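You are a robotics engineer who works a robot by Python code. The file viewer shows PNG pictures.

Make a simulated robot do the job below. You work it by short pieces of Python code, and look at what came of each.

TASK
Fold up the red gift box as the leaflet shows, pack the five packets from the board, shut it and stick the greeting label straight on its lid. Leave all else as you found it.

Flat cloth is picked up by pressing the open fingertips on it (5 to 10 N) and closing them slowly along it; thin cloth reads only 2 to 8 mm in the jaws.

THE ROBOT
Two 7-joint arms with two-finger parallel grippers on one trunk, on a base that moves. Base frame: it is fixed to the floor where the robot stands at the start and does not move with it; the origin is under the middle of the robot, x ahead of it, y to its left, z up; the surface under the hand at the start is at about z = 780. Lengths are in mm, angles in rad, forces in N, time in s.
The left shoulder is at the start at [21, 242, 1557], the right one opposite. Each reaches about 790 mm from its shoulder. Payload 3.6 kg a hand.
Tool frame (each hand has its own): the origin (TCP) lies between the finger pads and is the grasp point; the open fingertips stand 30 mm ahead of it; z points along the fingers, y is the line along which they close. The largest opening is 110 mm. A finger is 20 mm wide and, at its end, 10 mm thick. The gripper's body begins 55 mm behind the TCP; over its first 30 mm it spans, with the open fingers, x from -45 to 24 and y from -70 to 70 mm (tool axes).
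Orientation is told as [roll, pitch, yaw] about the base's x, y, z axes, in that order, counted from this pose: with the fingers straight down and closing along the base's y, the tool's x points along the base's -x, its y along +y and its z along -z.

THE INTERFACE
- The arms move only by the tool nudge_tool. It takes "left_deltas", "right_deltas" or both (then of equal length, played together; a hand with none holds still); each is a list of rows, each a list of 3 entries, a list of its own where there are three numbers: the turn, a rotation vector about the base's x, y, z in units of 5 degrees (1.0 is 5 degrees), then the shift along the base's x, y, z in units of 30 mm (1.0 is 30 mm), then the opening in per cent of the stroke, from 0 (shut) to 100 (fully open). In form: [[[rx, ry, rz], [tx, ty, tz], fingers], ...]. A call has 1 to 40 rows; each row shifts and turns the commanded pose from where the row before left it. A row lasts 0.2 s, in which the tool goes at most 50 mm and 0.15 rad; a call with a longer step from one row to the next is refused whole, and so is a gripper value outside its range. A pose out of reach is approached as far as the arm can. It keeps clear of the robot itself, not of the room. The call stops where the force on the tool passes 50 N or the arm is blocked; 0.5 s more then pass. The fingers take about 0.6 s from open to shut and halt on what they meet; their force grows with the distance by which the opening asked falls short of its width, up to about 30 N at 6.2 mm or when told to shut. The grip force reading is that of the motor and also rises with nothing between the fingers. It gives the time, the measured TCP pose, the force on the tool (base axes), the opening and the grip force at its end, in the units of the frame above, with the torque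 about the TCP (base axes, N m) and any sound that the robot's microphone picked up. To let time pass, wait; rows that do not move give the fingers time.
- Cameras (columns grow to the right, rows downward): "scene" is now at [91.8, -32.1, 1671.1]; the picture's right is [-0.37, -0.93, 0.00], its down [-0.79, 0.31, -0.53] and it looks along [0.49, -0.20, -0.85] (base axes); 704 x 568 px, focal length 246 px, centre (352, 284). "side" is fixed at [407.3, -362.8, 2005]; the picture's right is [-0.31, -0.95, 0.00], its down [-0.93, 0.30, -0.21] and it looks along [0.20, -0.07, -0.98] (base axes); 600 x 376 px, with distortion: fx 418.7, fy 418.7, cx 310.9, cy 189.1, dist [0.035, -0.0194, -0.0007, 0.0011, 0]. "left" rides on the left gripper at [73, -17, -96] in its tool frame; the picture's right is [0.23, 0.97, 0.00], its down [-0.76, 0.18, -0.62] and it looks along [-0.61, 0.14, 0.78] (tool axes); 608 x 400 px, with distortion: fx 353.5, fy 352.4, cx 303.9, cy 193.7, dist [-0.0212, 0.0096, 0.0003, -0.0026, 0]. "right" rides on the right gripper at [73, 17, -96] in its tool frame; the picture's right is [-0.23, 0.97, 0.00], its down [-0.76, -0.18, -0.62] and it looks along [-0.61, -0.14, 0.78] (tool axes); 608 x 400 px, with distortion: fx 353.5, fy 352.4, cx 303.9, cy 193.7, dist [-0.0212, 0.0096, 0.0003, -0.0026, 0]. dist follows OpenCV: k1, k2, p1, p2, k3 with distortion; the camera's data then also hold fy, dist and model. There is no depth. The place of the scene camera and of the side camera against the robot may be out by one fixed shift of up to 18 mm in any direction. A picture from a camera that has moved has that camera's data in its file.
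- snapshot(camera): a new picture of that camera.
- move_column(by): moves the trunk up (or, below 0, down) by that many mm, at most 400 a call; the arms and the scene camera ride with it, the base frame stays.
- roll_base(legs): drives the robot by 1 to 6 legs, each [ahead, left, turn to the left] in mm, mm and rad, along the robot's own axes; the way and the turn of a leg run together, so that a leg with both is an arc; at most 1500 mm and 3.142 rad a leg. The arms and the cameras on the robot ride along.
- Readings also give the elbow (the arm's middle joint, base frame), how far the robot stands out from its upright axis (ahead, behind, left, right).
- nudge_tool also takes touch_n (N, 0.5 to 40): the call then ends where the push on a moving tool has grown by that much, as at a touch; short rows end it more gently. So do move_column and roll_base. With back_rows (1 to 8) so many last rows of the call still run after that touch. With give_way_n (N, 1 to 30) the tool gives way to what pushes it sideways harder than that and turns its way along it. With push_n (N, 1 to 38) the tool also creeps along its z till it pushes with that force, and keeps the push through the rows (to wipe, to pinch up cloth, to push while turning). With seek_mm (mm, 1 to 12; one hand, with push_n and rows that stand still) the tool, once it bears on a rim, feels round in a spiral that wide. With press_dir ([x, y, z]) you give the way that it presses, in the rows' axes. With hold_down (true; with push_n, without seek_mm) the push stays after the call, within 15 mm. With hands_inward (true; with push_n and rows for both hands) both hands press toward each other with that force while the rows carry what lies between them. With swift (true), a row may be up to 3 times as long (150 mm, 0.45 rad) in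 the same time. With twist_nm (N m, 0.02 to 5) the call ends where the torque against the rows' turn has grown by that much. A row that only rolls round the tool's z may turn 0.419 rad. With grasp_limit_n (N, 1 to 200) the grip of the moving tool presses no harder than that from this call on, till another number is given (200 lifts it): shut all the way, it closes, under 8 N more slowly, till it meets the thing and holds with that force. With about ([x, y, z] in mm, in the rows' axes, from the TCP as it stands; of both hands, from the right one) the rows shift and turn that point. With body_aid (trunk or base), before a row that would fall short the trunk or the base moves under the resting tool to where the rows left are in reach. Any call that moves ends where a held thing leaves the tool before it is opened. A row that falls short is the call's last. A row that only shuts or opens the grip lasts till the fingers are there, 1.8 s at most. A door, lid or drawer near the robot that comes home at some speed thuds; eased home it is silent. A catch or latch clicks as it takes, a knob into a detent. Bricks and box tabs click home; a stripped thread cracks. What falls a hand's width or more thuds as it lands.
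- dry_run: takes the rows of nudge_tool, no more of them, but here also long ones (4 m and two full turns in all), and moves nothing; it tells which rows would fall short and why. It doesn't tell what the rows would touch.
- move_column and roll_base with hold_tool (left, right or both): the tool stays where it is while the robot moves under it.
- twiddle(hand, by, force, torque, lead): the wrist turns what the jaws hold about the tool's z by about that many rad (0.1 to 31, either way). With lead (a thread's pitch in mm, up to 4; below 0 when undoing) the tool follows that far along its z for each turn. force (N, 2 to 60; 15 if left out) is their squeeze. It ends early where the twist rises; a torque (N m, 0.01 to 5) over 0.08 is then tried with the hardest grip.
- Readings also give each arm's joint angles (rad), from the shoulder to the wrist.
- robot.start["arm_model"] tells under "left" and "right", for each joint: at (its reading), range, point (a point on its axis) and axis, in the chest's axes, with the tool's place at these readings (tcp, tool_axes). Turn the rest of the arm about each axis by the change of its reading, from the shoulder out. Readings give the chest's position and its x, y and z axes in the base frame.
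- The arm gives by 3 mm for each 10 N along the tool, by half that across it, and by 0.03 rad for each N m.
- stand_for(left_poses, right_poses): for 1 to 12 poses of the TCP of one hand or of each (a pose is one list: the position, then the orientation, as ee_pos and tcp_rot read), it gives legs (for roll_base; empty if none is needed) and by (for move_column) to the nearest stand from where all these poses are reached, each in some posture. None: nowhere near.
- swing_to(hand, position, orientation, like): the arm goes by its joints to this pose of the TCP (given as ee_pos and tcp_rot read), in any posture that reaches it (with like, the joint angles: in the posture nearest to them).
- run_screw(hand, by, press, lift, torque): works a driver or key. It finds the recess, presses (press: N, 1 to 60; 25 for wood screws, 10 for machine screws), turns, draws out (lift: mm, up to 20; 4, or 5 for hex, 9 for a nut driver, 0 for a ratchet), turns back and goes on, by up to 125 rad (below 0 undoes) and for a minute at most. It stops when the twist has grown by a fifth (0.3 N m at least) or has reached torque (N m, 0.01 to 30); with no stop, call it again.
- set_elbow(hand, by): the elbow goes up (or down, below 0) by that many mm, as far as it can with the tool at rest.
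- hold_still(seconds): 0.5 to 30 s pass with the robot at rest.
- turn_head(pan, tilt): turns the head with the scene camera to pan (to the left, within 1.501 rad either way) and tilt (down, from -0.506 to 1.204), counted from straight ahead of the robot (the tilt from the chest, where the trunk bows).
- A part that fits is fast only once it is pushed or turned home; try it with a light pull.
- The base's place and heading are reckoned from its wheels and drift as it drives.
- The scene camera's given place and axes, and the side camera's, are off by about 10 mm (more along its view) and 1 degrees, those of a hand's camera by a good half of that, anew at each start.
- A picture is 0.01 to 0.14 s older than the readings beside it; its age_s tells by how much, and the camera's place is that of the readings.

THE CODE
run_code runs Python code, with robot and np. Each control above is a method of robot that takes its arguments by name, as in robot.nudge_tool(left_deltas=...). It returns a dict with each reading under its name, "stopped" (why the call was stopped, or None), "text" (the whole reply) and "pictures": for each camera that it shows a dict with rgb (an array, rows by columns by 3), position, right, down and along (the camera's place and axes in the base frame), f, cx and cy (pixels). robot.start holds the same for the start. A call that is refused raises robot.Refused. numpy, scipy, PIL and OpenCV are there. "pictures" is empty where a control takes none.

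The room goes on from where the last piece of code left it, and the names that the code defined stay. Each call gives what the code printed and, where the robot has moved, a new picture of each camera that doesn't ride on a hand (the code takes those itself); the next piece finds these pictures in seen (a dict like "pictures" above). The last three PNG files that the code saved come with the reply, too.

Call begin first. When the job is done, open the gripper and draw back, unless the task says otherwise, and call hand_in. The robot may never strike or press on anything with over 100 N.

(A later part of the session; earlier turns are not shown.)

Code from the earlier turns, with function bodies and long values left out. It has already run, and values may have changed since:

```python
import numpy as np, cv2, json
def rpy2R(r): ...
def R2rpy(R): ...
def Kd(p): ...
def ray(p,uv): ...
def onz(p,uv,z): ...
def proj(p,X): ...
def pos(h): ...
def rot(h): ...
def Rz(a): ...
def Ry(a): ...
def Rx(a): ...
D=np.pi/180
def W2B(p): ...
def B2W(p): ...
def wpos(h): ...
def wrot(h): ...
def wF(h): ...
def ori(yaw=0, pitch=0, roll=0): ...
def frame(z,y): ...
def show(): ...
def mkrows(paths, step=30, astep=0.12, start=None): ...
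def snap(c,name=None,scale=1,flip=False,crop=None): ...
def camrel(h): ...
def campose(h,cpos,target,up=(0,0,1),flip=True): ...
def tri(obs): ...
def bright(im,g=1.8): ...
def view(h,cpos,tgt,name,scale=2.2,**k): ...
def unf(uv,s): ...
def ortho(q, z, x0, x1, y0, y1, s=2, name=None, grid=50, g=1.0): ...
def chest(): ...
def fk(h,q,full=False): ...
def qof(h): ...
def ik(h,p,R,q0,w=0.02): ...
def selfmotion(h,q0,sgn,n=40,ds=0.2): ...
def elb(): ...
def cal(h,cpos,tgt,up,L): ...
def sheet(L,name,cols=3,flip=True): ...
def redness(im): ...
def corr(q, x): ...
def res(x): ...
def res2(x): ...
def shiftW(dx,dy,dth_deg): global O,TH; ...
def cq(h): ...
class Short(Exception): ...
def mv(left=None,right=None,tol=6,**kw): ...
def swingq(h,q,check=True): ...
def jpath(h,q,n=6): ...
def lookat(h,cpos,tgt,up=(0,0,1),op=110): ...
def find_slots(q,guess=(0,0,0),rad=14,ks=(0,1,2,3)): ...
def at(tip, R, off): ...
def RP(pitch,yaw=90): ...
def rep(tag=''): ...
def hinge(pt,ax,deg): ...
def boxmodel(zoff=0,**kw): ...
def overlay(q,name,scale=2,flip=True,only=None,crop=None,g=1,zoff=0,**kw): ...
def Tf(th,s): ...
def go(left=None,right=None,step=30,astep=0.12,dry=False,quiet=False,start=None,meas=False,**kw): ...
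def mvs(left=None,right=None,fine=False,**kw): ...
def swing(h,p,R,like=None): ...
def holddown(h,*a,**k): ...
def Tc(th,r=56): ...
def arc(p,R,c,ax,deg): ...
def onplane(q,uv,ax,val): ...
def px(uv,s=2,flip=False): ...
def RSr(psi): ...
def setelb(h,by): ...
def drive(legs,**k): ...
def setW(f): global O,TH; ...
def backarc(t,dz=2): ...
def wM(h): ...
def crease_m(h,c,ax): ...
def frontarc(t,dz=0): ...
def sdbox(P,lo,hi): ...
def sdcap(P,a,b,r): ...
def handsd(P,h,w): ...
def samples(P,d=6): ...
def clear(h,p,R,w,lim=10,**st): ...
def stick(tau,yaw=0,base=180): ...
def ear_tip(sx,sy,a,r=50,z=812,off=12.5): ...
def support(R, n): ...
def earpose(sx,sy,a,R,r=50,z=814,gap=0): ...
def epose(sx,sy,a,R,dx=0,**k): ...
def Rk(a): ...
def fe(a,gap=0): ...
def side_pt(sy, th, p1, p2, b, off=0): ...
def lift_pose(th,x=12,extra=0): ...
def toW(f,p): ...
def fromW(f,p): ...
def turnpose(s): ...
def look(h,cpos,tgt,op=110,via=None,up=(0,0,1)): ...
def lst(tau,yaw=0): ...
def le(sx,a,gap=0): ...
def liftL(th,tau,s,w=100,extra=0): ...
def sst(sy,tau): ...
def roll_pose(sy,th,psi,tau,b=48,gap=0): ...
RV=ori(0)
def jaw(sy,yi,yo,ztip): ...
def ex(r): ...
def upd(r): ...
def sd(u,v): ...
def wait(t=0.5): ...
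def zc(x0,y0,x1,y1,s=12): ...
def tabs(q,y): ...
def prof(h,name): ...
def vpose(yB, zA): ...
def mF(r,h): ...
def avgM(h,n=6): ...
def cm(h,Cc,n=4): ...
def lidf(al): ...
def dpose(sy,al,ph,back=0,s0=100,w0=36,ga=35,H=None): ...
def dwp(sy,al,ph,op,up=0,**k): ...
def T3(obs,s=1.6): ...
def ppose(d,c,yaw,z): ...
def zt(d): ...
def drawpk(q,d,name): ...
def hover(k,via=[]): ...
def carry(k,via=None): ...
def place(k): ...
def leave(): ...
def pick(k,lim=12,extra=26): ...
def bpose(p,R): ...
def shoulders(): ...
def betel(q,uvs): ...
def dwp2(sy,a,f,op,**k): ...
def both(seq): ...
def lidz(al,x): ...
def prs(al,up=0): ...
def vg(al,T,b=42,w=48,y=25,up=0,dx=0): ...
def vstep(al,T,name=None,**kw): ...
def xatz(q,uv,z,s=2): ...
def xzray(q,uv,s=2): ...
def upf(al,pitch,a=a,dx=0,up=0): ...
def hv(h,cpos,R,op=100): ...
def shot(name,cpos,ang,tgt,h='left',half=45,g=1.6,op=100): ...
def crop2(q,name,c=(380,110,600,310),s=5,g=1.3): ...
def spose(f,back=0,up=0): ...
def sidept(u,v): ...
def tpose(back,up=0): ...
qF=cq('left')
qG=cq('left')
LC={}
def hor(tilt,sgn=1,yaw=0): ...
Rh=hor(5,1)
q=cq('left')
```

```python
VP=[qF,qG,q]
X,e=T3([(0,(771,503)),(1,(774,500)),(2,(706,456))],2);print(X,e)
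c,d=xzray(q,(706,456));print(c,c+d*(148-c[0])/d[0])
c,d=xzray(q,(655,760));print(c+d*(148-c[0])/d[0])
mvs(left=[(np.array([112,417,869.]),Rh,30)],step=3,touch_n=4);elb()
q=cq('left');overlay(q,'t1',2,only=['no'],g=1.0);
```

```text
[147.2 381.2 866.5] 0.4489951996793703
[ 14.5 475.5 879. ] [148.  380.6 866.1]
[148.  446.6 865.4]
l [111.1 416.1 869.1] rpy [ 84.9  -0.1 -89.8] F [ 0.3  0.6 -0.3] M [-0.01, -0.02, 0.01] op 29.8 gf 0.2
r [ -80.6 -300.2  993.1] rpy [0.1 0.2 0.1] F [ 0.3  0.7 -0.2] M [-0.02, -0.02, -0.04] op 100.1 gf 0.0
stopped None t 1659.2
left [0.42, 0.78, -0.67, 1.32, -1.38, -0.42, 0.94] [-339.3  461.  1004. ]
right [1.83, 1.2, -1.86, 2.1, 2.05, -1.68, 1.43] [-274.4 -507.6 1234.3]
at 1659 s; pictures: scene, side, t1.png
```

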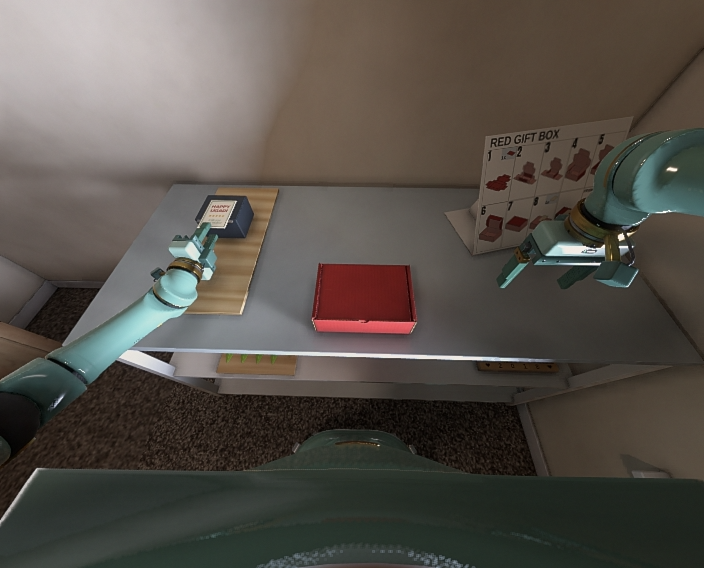

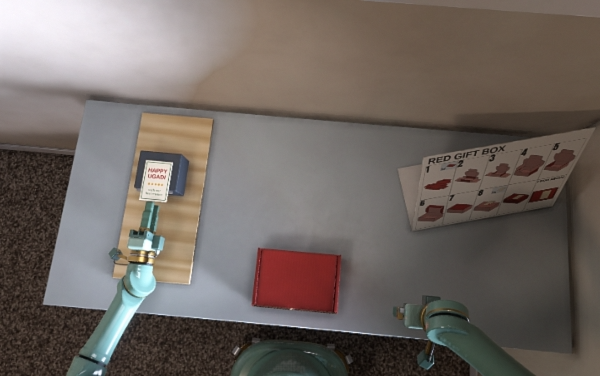

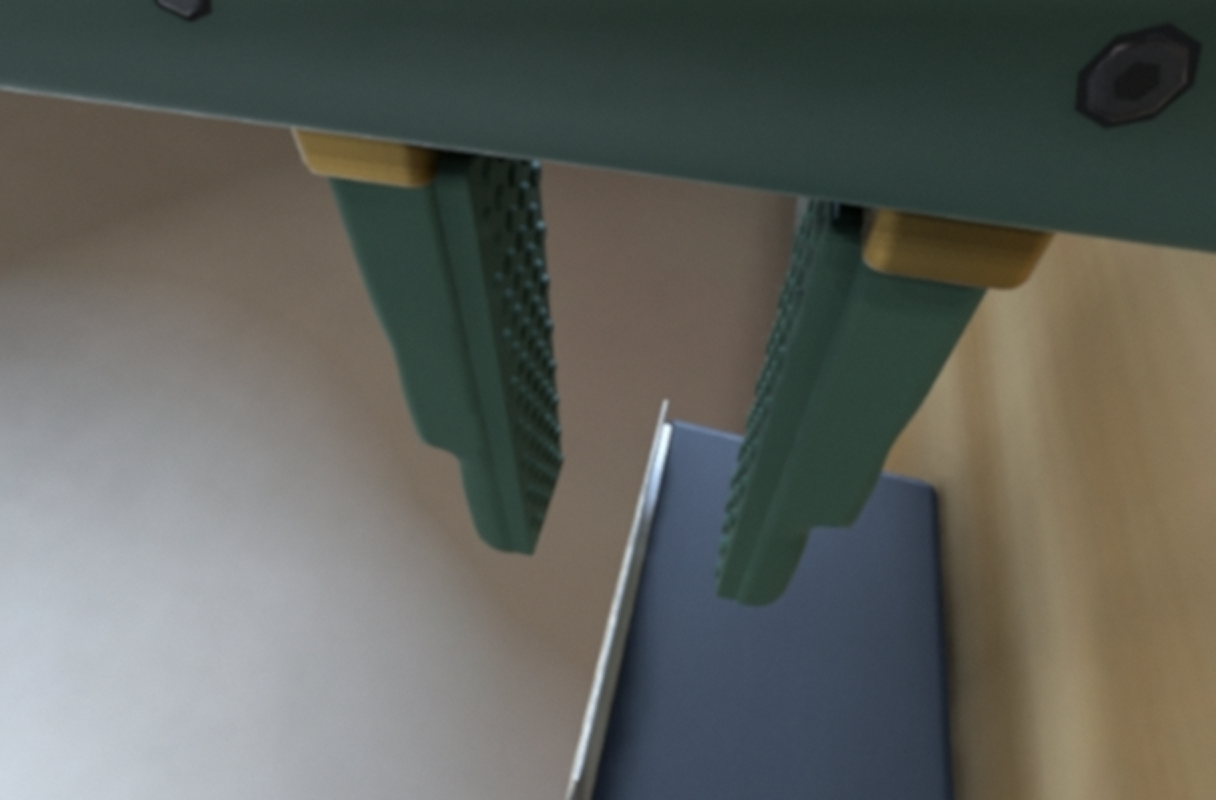

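```python
pL=np.array([134,418.5,869.])
mvs(left=[(pL,Rh,30)],step=4,touch_n=4,fine=True)
q=cq('left');overlay(q,'t1',2,only=['no'],g=1.0);
mvs(left=[(pL,Rh,8)],quiet=True)
r=go(left=[(pL,Rh,0)],quiet=True,grasp_limit_n=20);r=wait(1.0);show();print(mF(r,'left'))
q=cq('left');overlay(q,'t2',2,only=['no'],g=1.0);
```

```text
l [134.6 419.8 869.2] rpy [ 85.1   0.2 -90.1] F [-0.4  0.4  0.7] M [-0.03, -0.02, 0.02] op 29.8 gf 0.1
r [ -80.6 -300.2  993.2] rpy [0.1 0.2 0.1] F [-0.4 -0.3 -0.5] M [0.01, 0.05, 0.0] op 100.1 gf 0.2
stopped None t 1662.5
l [133.7 417.6 872. ] rpy [ 85.8   0.2 -89.8] F [-0.6  0.1  2.8] M [-0.18, -0.33, 0.0] op 0.0 gf 28.1
r [ -80.8 -300.3  993.2] rpy [0.1 0.1 0.1] F [-0.4  0.1  0.6] M [-0.02, 0.03, -0.03] op 100.1 gf 0.0
stopped None t 1665.1
[-0.   0.4  2.9]
at 1665 s; pictures: scene, side, t1.png, t2.png
```

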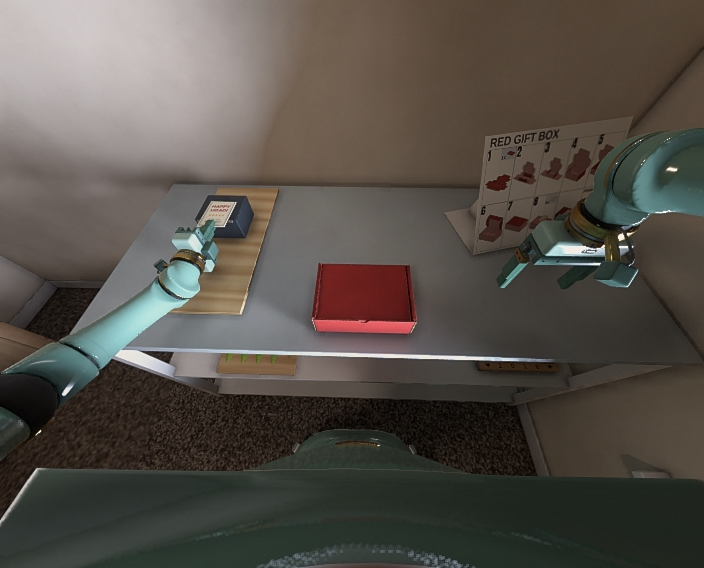

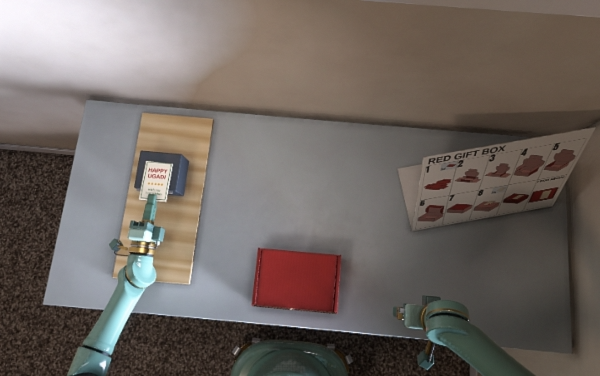

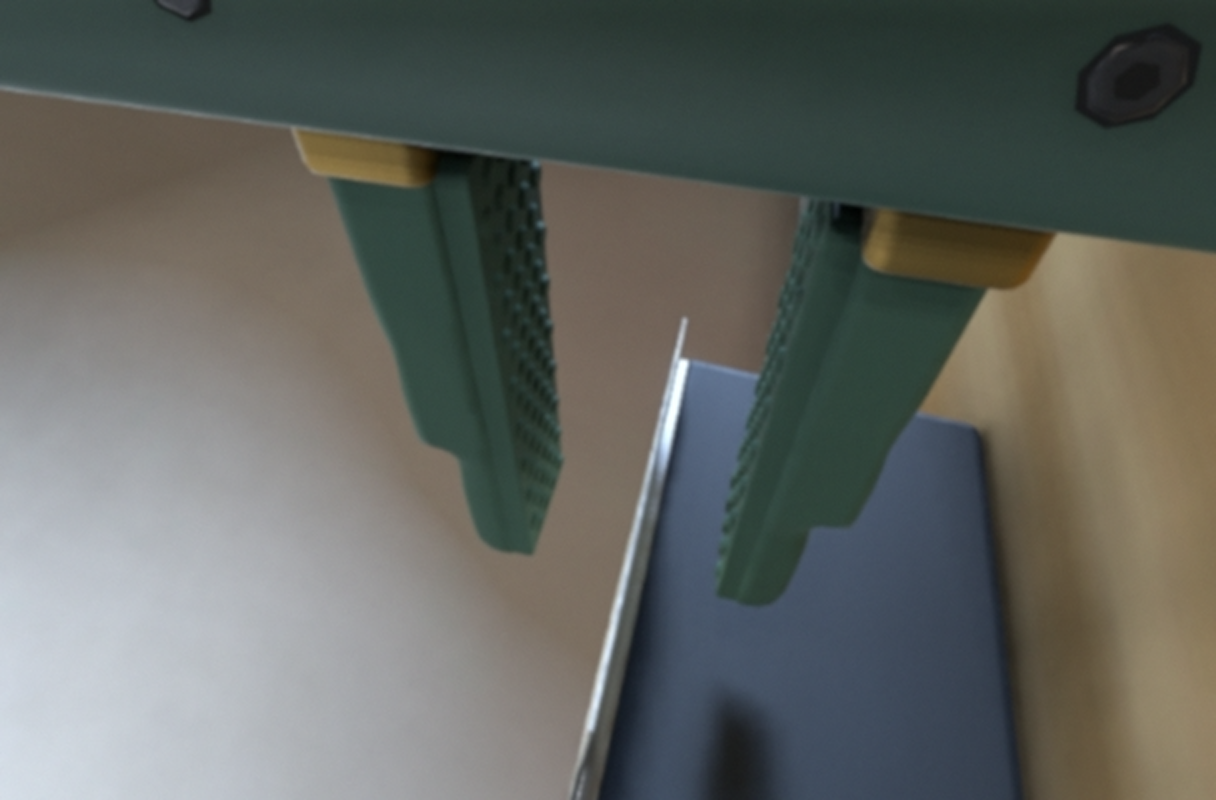

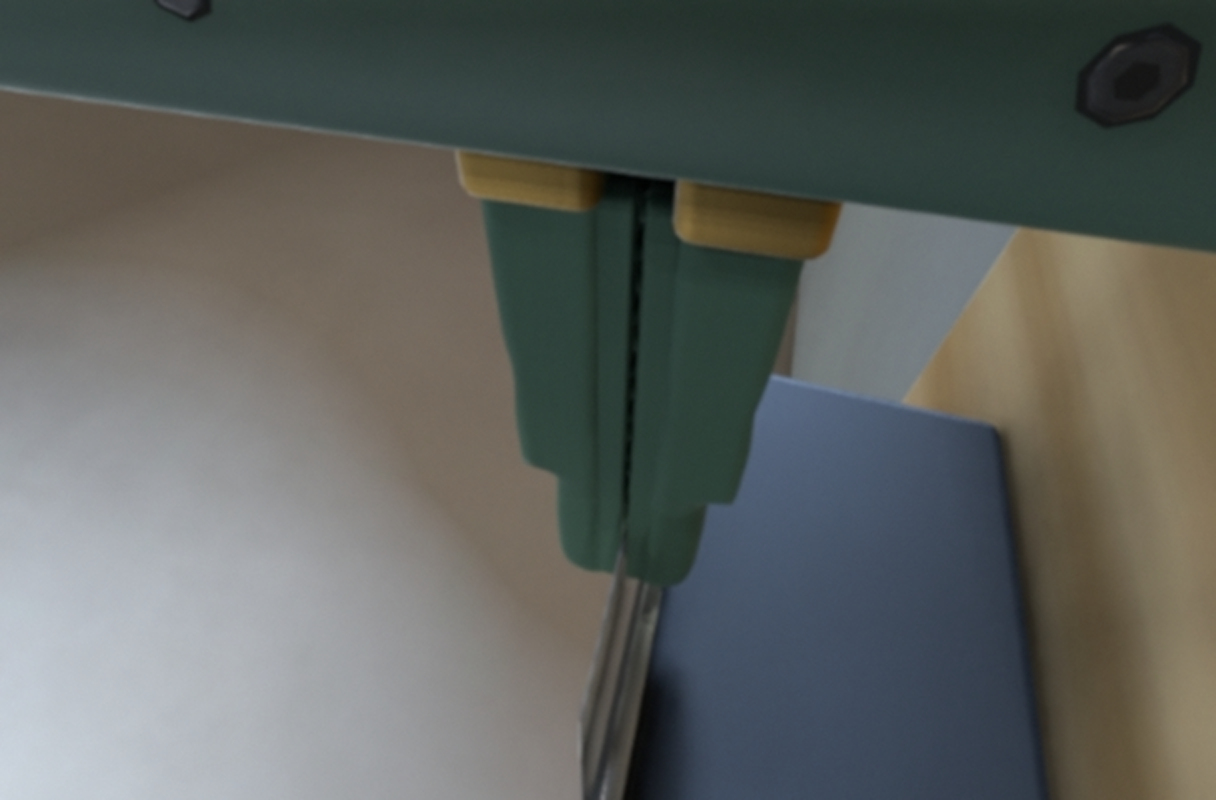

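```python
for dx,dz in((0,5),(0,10),(-4,18),(-15,35)):
    mvs(left=[(pL+[dx,0,dz],Rh,0)],step=4,quiet=True);r=wait(.5);print(dz,wpos('left').round(1),mF(r,'left'),wM('left'))
    if np.linalg.norm(mF(r,'left'))>8: break
q=cq('left');overlay(q,'t1',2,only=['no'],g=1.0);
qs=cq('scene'); overlay(qs,'t2',7,flip=False,only=['no'],crop=(150,160,290,280));
```

```text
5 [134.2 419.3 876.4] [-0.1 -0.3  1. ] [-0.  -0.1  0. ]
10 [134.8 418.6 879. ] [ 0.  -0.4 -0.1] [0. 0. 0.]
18 [130.7 419.4 887. ] [ 0.6  0.2 -0. ] [0. 0. 0.]
35 [118.6 418.6 904.7] [ 0.3 -0.   0.1] [ 0. -0. -0.]
at 1673 s; pictures: scene, side, t1.png, t2.png
```

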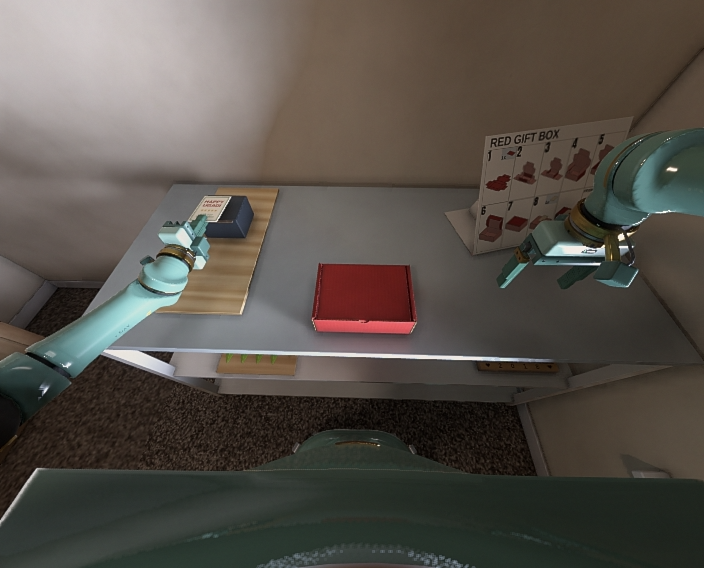

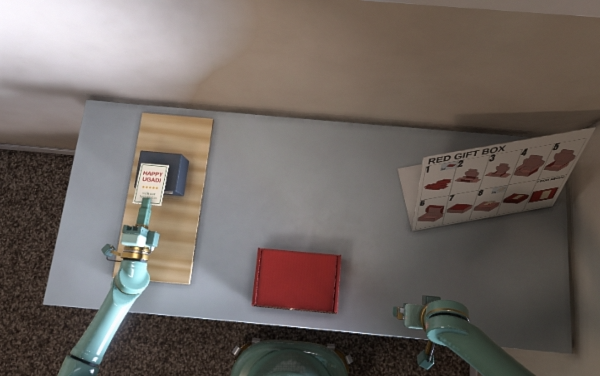

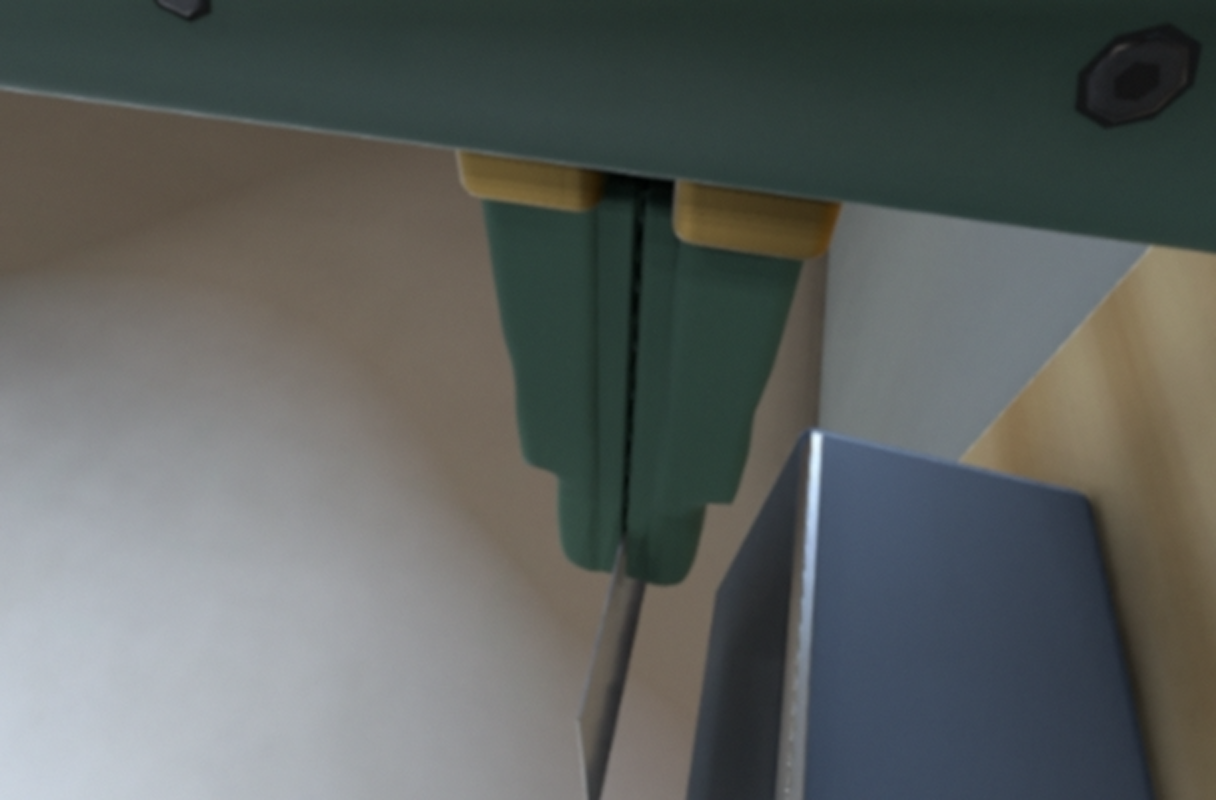

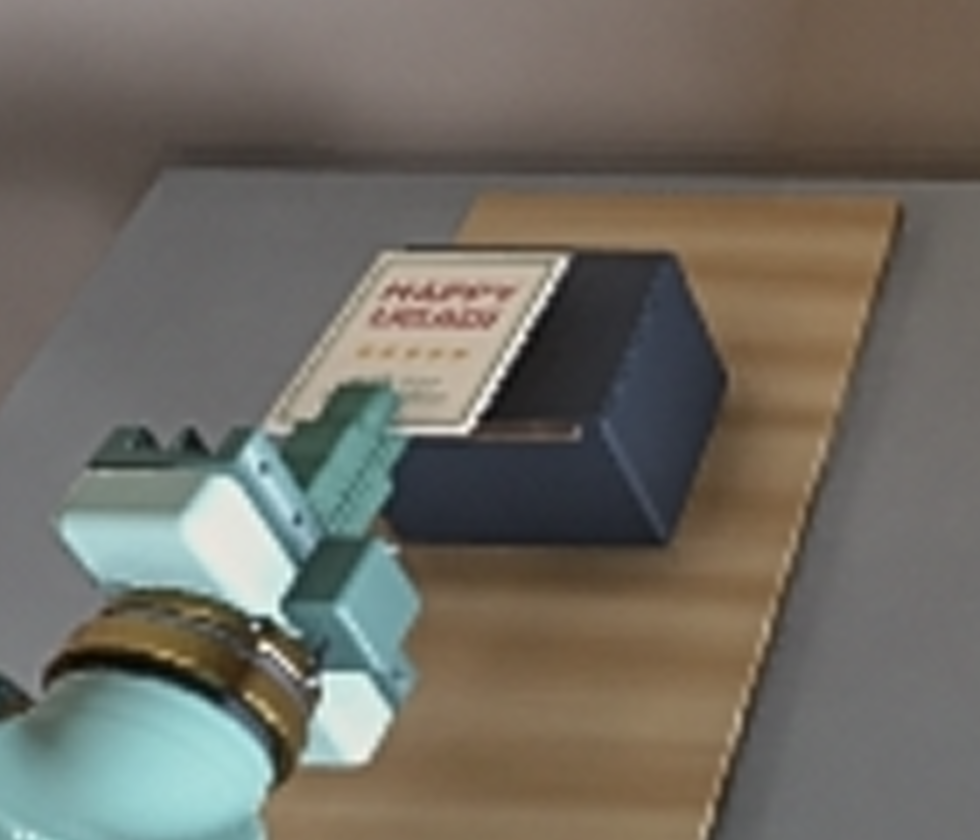

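```python
mvs(left=[(np.array([70,380,925.]),Rh,0)],step=20,quiet=True)
drive([[-40,0,0]])
R9=hor(9,1)
pathL=[(np.array([-40,200,930.]),Rh,0),(np.array([-90,0,925.]),R9,0),(np.array([-100,-19,890.]),R9,0)]
go(left=pathL,dry=True)
mvs(left=pathL,step=20,fine=True,quiet=True);elb()
pathR=[(np.array([0,-180,990.]),ori(10),110),(np.array([10,-19,960.]),ori(12,0),110)]
go(right=pathR,dry=True);show()
```

```text
stopped None base [-524.4    9.2    0. ] 0.7586847068615105 [592.0, 298.0, 560.0, 592.0]
16 every row is in reach
left [0.22, 0.03, -1.11, 1.68, -0.85, -1.34, 0.16] [-422.7  237.6  907.9]
right [1.83, 1.2, -1.86, 2.1, 2.04, -1.68, 1.43] [-312.9 -507.  1231.9]
12 every row is in reach
l [-99.6 -19.3 891.1] rpy [ 80.9  -0.2 -89.9] F [ 0.1 -0.4  0.2] M [0.0, 0.01, 0.03] op 0.0 gf 28.4
r [-119.8 -300.5  993.5] rpy [0.2 0.1 0.1] F [-0.1  0.3  0.1] M [0.01, -0.01, -0.01] op 100.1 gf 0.0
stopped None t 1682.7
at 1683 s; pictures: scene, side
```

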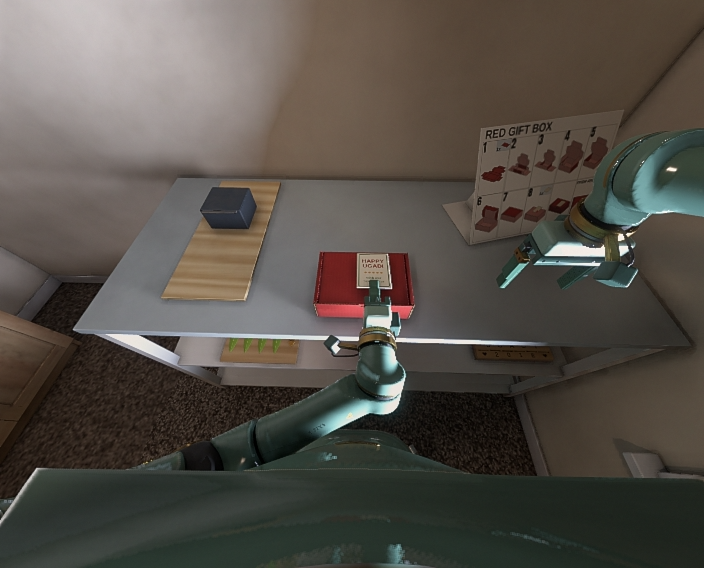

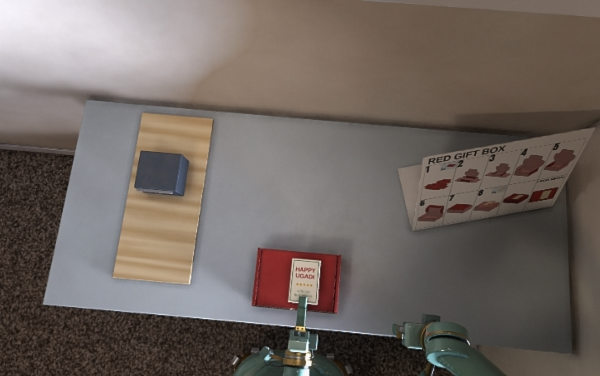

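```python
setelb('left',35);show()
p,R=campose('right',np.array([-95,-10,1075.]),(-25,-10,850),up=(1,0,0));print(p,R[:,2],p-190*R[:,2])
go(right=[(np.array([-70,-170,1000.]),R,110),(p,R,110)],dry=True)
mvs(right=[(np.array([-70,-170,1000.]),R,110),(p,R,110)],step=20,quiet=True);elb()
qT=cq('right');overlay(qT,'t1',2,only=['no'],g=1.2);show()
```

```text
left [0.6, 0.13, -1.53, 1.68, -0.35, -1.82, 0.56] [-319.9  266.4  943.6]
right [1.83, 1.2, -1.86, 2.1, 2.04, -1.68, 1.43] [-312.9 -507.  1231.9]
l [-101.3  -19.2  888.7] rpy [ 81.   -0.1 -89.9] F [-0.5 -0.2  0.4] M [0.0, -0.05, -0.03] op 0.0 gf 28.3
r [-119.4 -300.4  993.4] rpy [0.2 0.2 0.1] F [ 0.7 -0.3  0.4] M [0.0, 0.0, 0.01] op 100.1 gf 0.0
stopped None t 1683.8
[-59.6 -11.1 958.2] [-0.4 -0.  -0.9] [   9.4  -11.1 1135.3]
11 every row is in reach
left [0.6, 0.13, -1.52, 1.68, -0.35, -1.82, 0.56] [-321.2  267.9  947.2]
right [1.67, 0.15, -1.83, 1.22, 2.54, -1.81, 1.37] [-147.4 -245.4 1207. ]
l [-101.4  -19.6  889.2] rpy [ 80.9  -0.2 -89.9] F [1.1 0.2 0.4] M [0.01, 0.01, 0.01] op 0.0 gf 28.1
r [-58.8 -10.1 959. ] rpy [ 5.2 20.7 14. ] F [-0.5  0.2 -0.1] M [0.01, 0.0, -0.02] op 110.2 gf 0.1
stopped None t 1687.9
at 1688 s; pictures: scene, side, t1.png
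```

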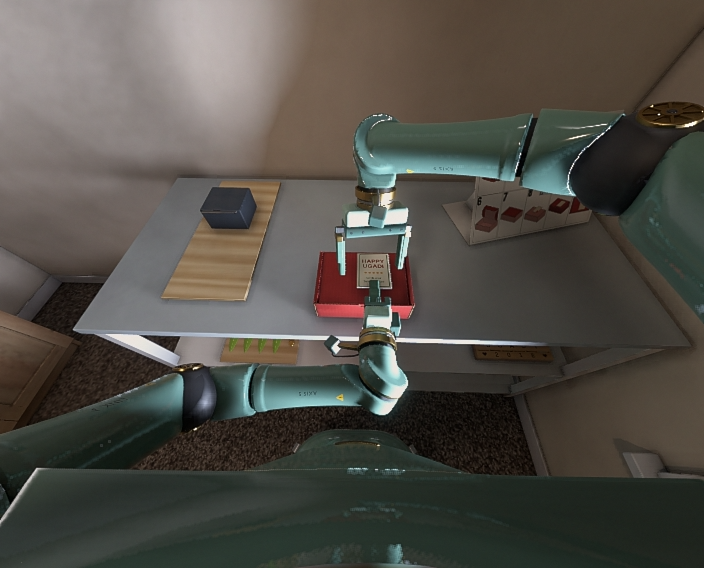

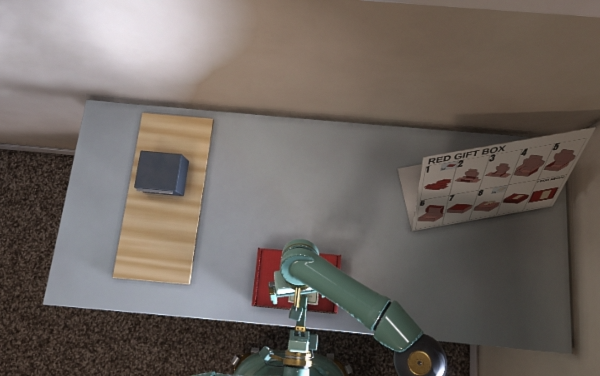

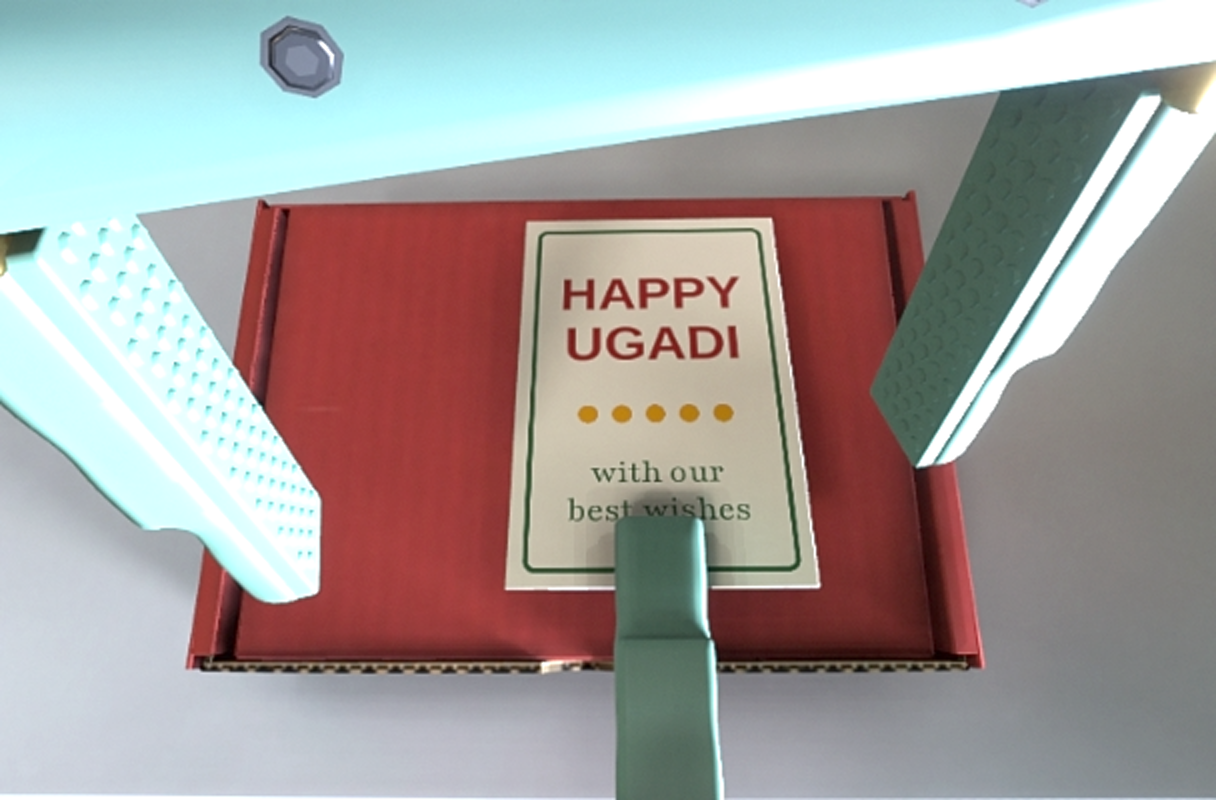

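```python
def onplane(q,uv,P,n,s=2):
    c,d=xzray(q,uv,s); return c+d*((P-c)@n)/(d@n)
def rect(P):
    P=np.array(P);c=P.mean(0)  # BL,BR,FL,FR
    ex_=(P[0]+P[1]-P[2]-P[3])/2; ey=(P[0]+P[2]-P[1]-P[3])/2
    return c.round(1),np.linalg.norm(ex_).round(1),np.linalg.norm(ey).round(1),np.degrees(np.arctan2(ex_[1],ex_[0])).round(2),np.degrees(np.arctan2(-ey[0],ey[1])).round(2)
BXP=[xatz(qT,uv,850) for uv in((259,199),(914,191),(187,667),(985,667))];print(BXP,rect(BXP))
LID=[xatz(qT,uv,z) for uv,z in(((290,207),850),((882,198),850),((236,656),847),((934,654),847))];print(LID,rect(LID))
pl,Rl=wpos('left'),wrot('left')
LB=[onplane(qT,uv,pl,Rl[:,1]) for uv in((527,221),(772,218),(506,589),(820,588))];print(np.round(LB,1),rect(LB))
print('tool',np.round([(x-pl)@Rl for x in LB],1))
```

```text
[array([ 51. , 116.9, 850. ]), array([  50.4, -114.9,  850. ]), array([-106.9,  116.3,  850. ]), array([-107.1, -114.8,  850. ])] (array([-28.2,   0.9, 850. ]), np.float64(157.7), np.float64(231.5), np.float64(0.09), np.float64(-0.1))
[array([ 47.4, 105.1, 850. ]), array([  47.7, -103.4,  850. ]), array([-103.9,  103.6,  847. ]), array([-103.6, -102.1,  847. ])] (array([-28.1,   0.8, 848.5]), np.float64(151.3), np.float64(207.1), np.float64(0.04), np.float64(0.08))
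[[ 28.8  17.8 868.2]
 [ 28.6 -59.9 868.5]
 [-86.3  17.4 886.7]
 [-86.4 -59.6 886.9]] (array([-28.8, -21.1, 877.6]), np.float64(116.5), np.float64(77.4), np.float64(0.02), np.float64(-0.12))
tool [[ 37.3   0.  132. ]
 [-40.4   0.  131.6]
 [ 37.   -0.   15.4]
 [-40.    0.   15.2]]
at 1688 s; pictures: none, as the robot has not moved
```

```python
pT=np.array([-98.5,-17.3,874.])
mvs(left=[(pT,R9,0)],step=4,fine=True,meas=True)
qT=cq('right');overlay(qT,'t1',2,only=['no'],g=1.2)
overlay(cq('left'),'t2',2,only=['no'],g=1.2);
```

```text
l [-98.3 -17.  874.2] rpy [ 81.5   0.4 -89.8] F [0.5 1.3 0.2] M [0.01, 0.01, 0.0] op 0.0 gf 28.3
r [-58.6 -10.1 959. ] rpy [ 5.1 20.7 14. ] F [-0.6 -0.3 -0.6] M [-0.02, 0.01, 0.0] op 110.2 gf 0.1
stopped None t 1690.4
at 1690 s; pictures: scene, side, t1.png, t2.png
```

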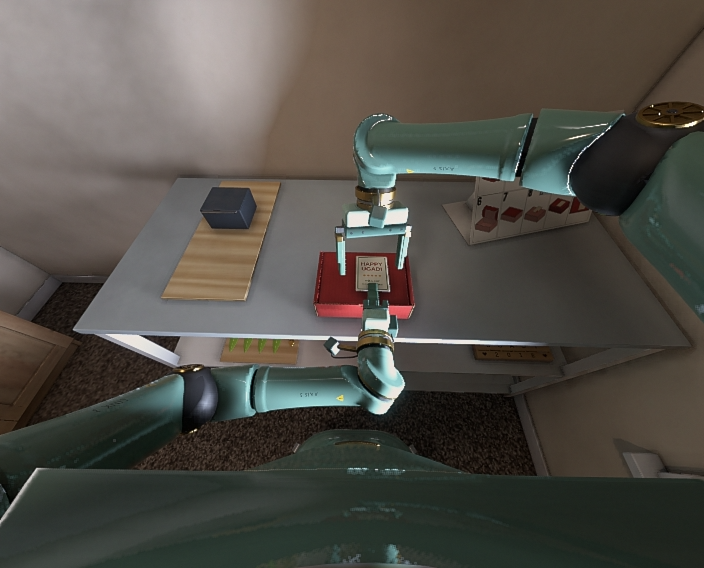

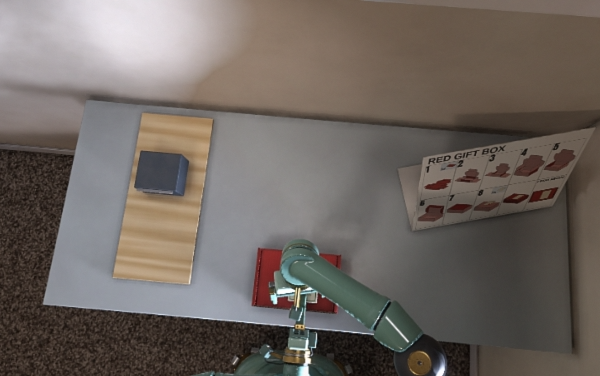

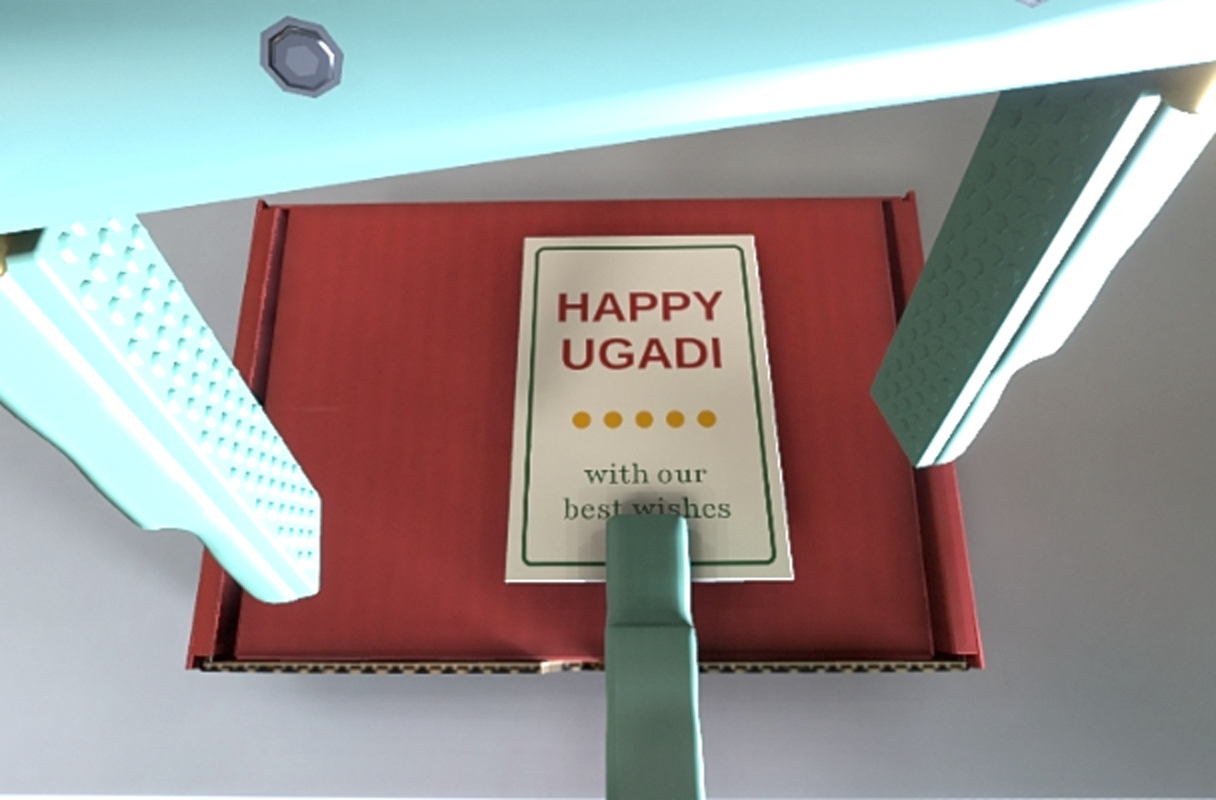

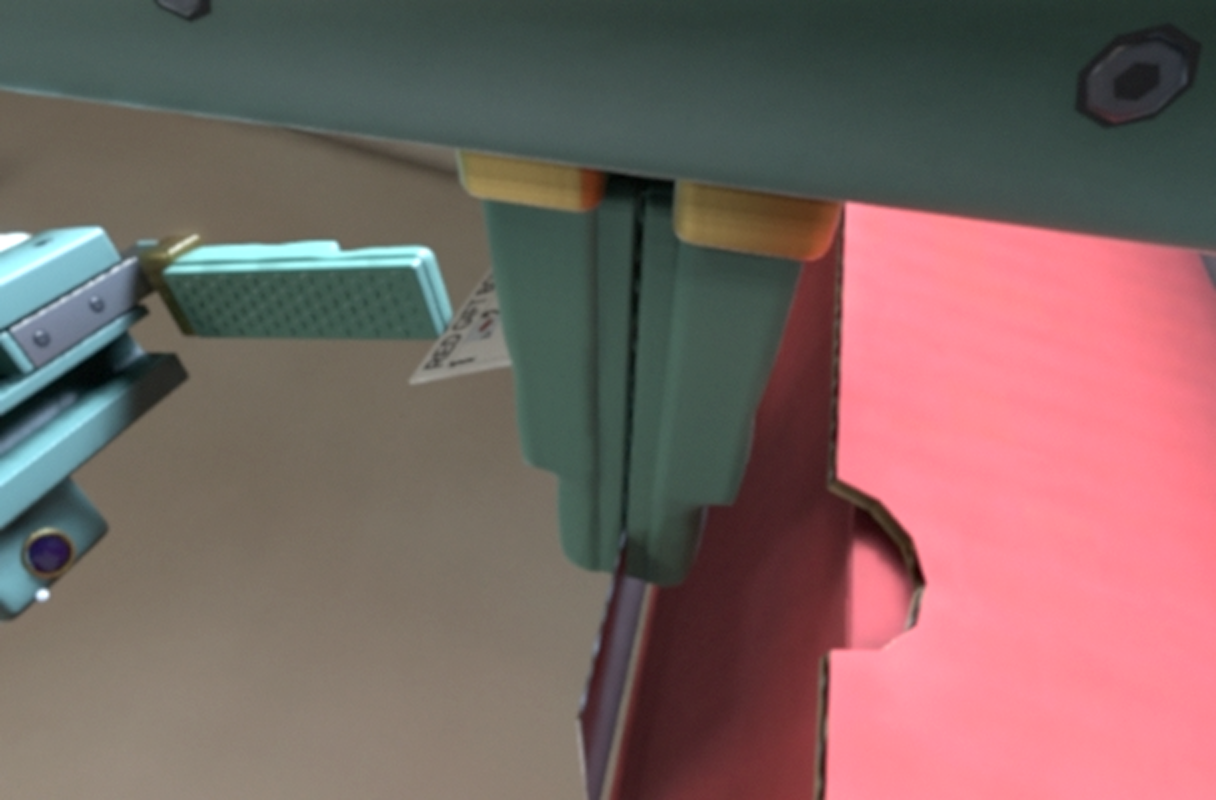

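```python
pl,Rl=wpos('left'),wrot('left')
BXP=[xatz(qT,uv,850) for uv in((259,199),(914,191),(187,667),(985,667))];cb=rect(BXP);print(cb)
LB=[onplane(qT,uv,pl+[0,0,.4],Rl[:,1]) for uv in((524,237),(753,234),(505,582),(794,580))];print(np.round(LB,1),rect(LB))
far=(LB[0]+LB[1])/2;L=rect(LB)[1]
print('flat centre rel. box',((far-[L/2,0,0])-cb[0]).round(1))
```

```text
(array([-28.1,   0.7, 850. ]), np.float64(157.7), np.float64(231.5), np.float64(0.13), np.float64(-0.09))
[[ 30.7  20.3 855.5]
 [ 31.1 -56.7 854.9]
 [-83.8  19.8 872.7]
 [-83.5 -57.1 872.1]] (array([-26.4, -18.4, 863.8]), np.float64(115.8), np.float64(77.0), np.float64(0.26), np.float64(0.23))
flat centre rel. box [  1.1 -18.9   5.2]
at 1690 s; pictures: none, as the robot has not moved
```

```python
pf=pl+Rl@np.array([0,0,131.7]);print(pf)
R10=hor(10,1,-0.1)
def lp(z,dx=0,w=0): return (at([pf[0]+dx,pf[1],z],R10,[0,0,131.7]),R10,w)
mvs(left=[lp(855)],step=3,astep=.02,fine=True,quiet=True)
def fe_(): return (wpos('left')+wrot('left')@np.array([0,0,131.7])).round(1)
for z in(853,851.5,850,848.5,847):
    mvs(left=[lp(z)],step=2,quiet=True);r=wait(.6);F=mF(r,'left');print(z,fe_(),F,wM('left').round(2))
    zl=z
    if F[2]>0.5 and wM('left')[1]<-0.05: break
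qT=cq('right');overlay(qT,'t1',2,only=['no'],g=1.2)
overlay(cq('left'),'t2',2,only=['no'],g=1.2);
```

```text
[ 31.9 -16.4 854.7]
853 [ 33.  -16.8 852.4] [-0.1 -0.1  0.7] [0.  0.1 0. ]
851.5 [ 33.  -16.8 852.4] [0.1 0.1 0. ] [-0. -0.  0.]
850 [ 32.9 -17.4 851.1] [ 0.3  0.2 -0.3] [-0. -0.  0.]
848.5 [ 33.3 -16.4 849.4] [-0.1  0.6  1.5] [ 0.1 -0.2  0.1]
at 1700 s; pictures: scene, side, t1.png, t2.png
```

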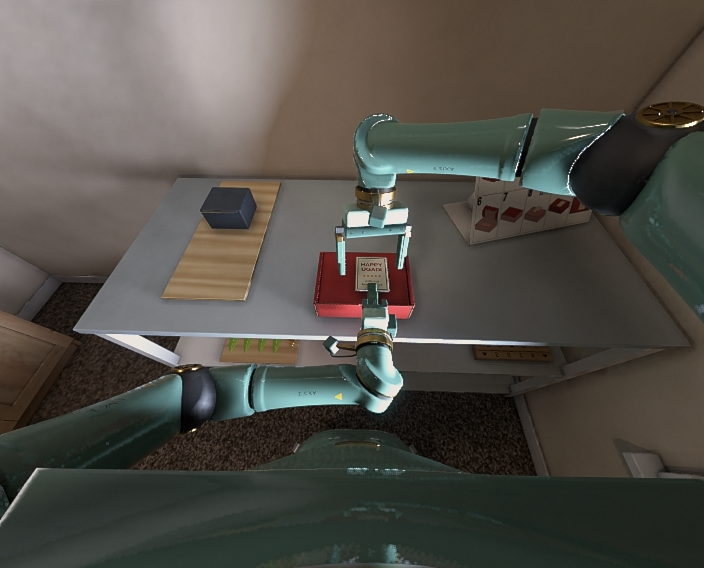

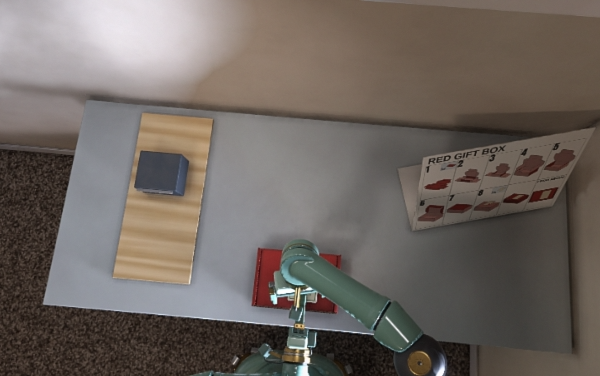

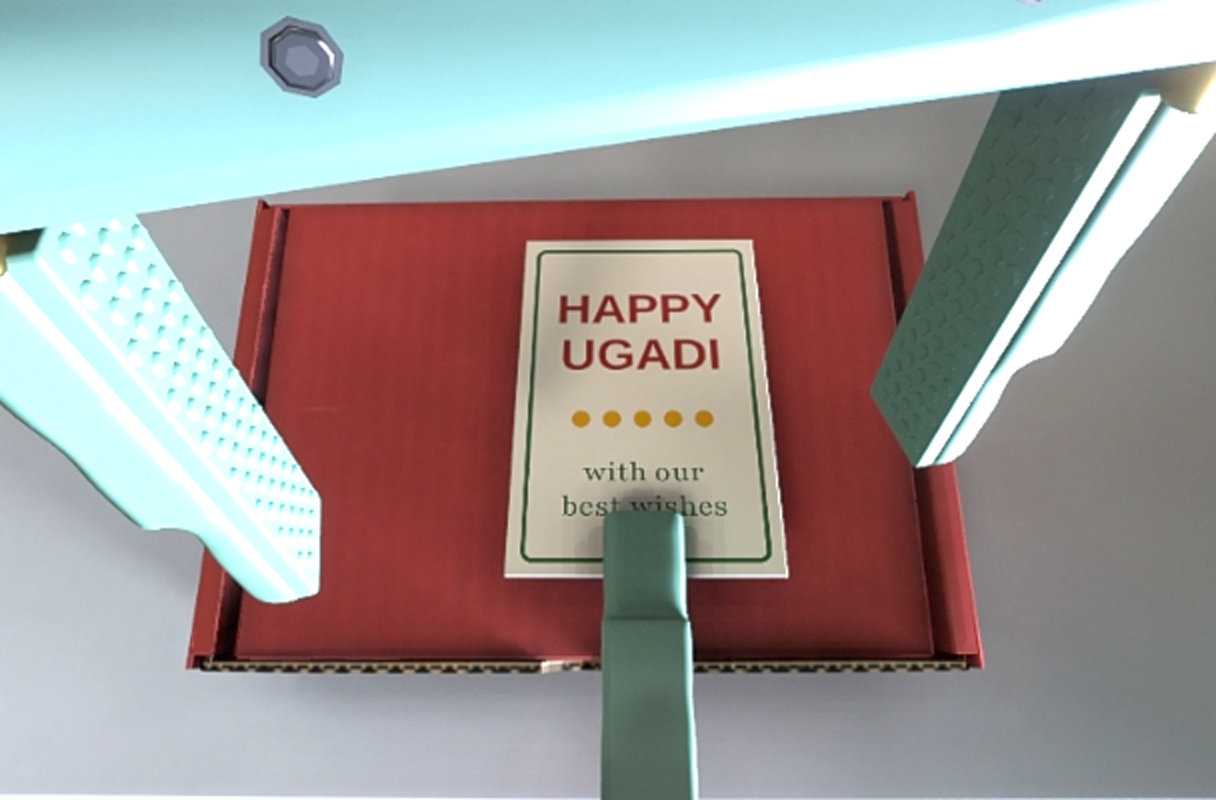

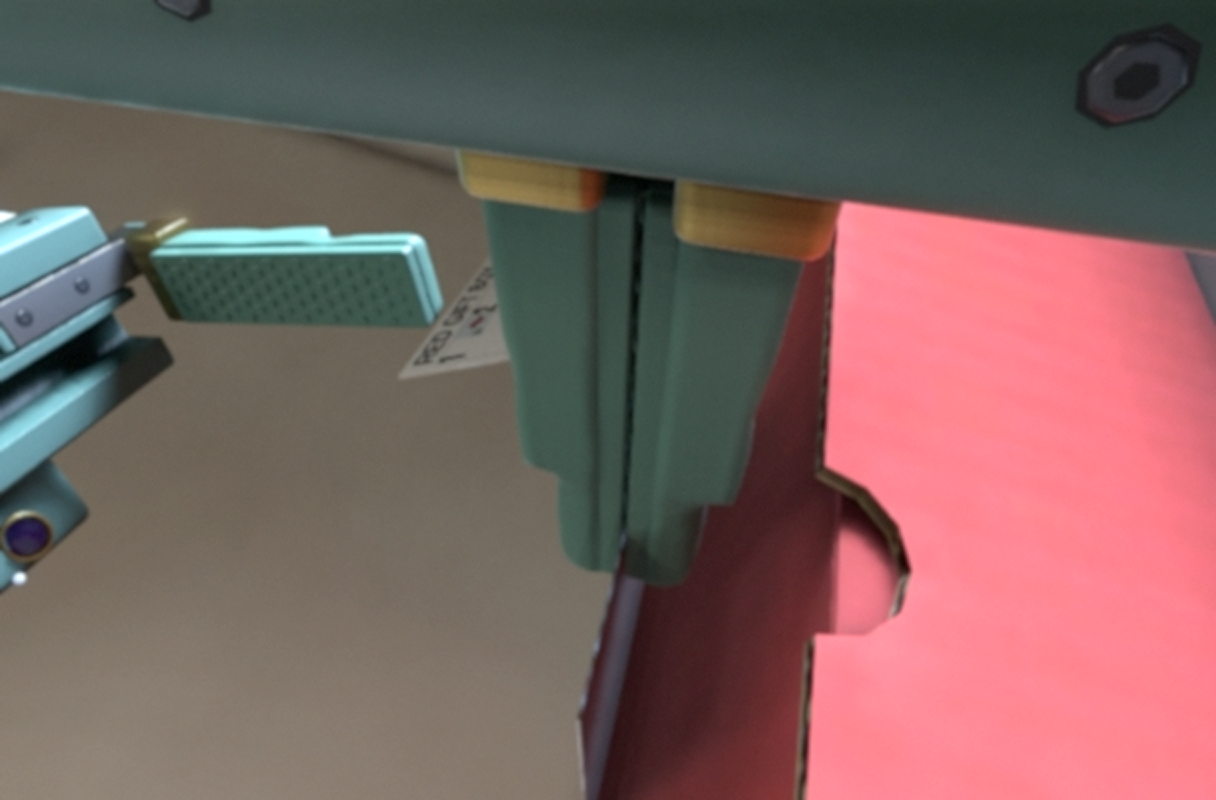

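```python
pR=np.array([29.5,-18.3,890.])
mvs(right=[(np.array([10,-15,950.]),RV,30),(pR,RV,30)],step=15,fine=True,quiet=True)
print(wpos('right'));overlay(cq('right'),'t1',2,only=['no'],g=1.1)
for z in(886,884.5,883.5,882.5,881.5,880.5):
    mvs(right=[(np.r_[pR[:2],z],RV,30)],step=2,quiet=True);r=wait(.6);F=mF(r,'right');print(z,wpos('right').round(1),F,mF(r,'left'))
    zr=z
    if F[2]>1.2: break
overlay(cq('right'),'t2',2,only=['no'],g=1.1);
```

```text
[ 29.4 -17.4 889.7]
886 [ 31.5 -18.3 885.7] [-0.  -0.1 -0.3] [-0.1 -0.4  1.1]
884.5 [ 30.7 -17.6 884.1] [ 0.3  0.3 -0.1] [-0.1 -0.1  1.2]
883.5 [ 30.7 -17.6 884.1] [0.1 0.5 0.3] [ 0.1 -0.2  0.9]
882.5 [ 30.5 -18.6 883.5] [-0.4 -0.2 -0.4] [-0.   0.3  1.4]
881.5 [ 29.  -18.3 881.7] [-0.2  0.1 -0.1] [-0.1 -0.4  1.5]
880.5 [ 29.1 -18.7 881.5] [-0.6 -0.   3.5] [0.5 0.2 0.9]
at 1714 s; pictures: scene, side, t1.png, t2.png
```

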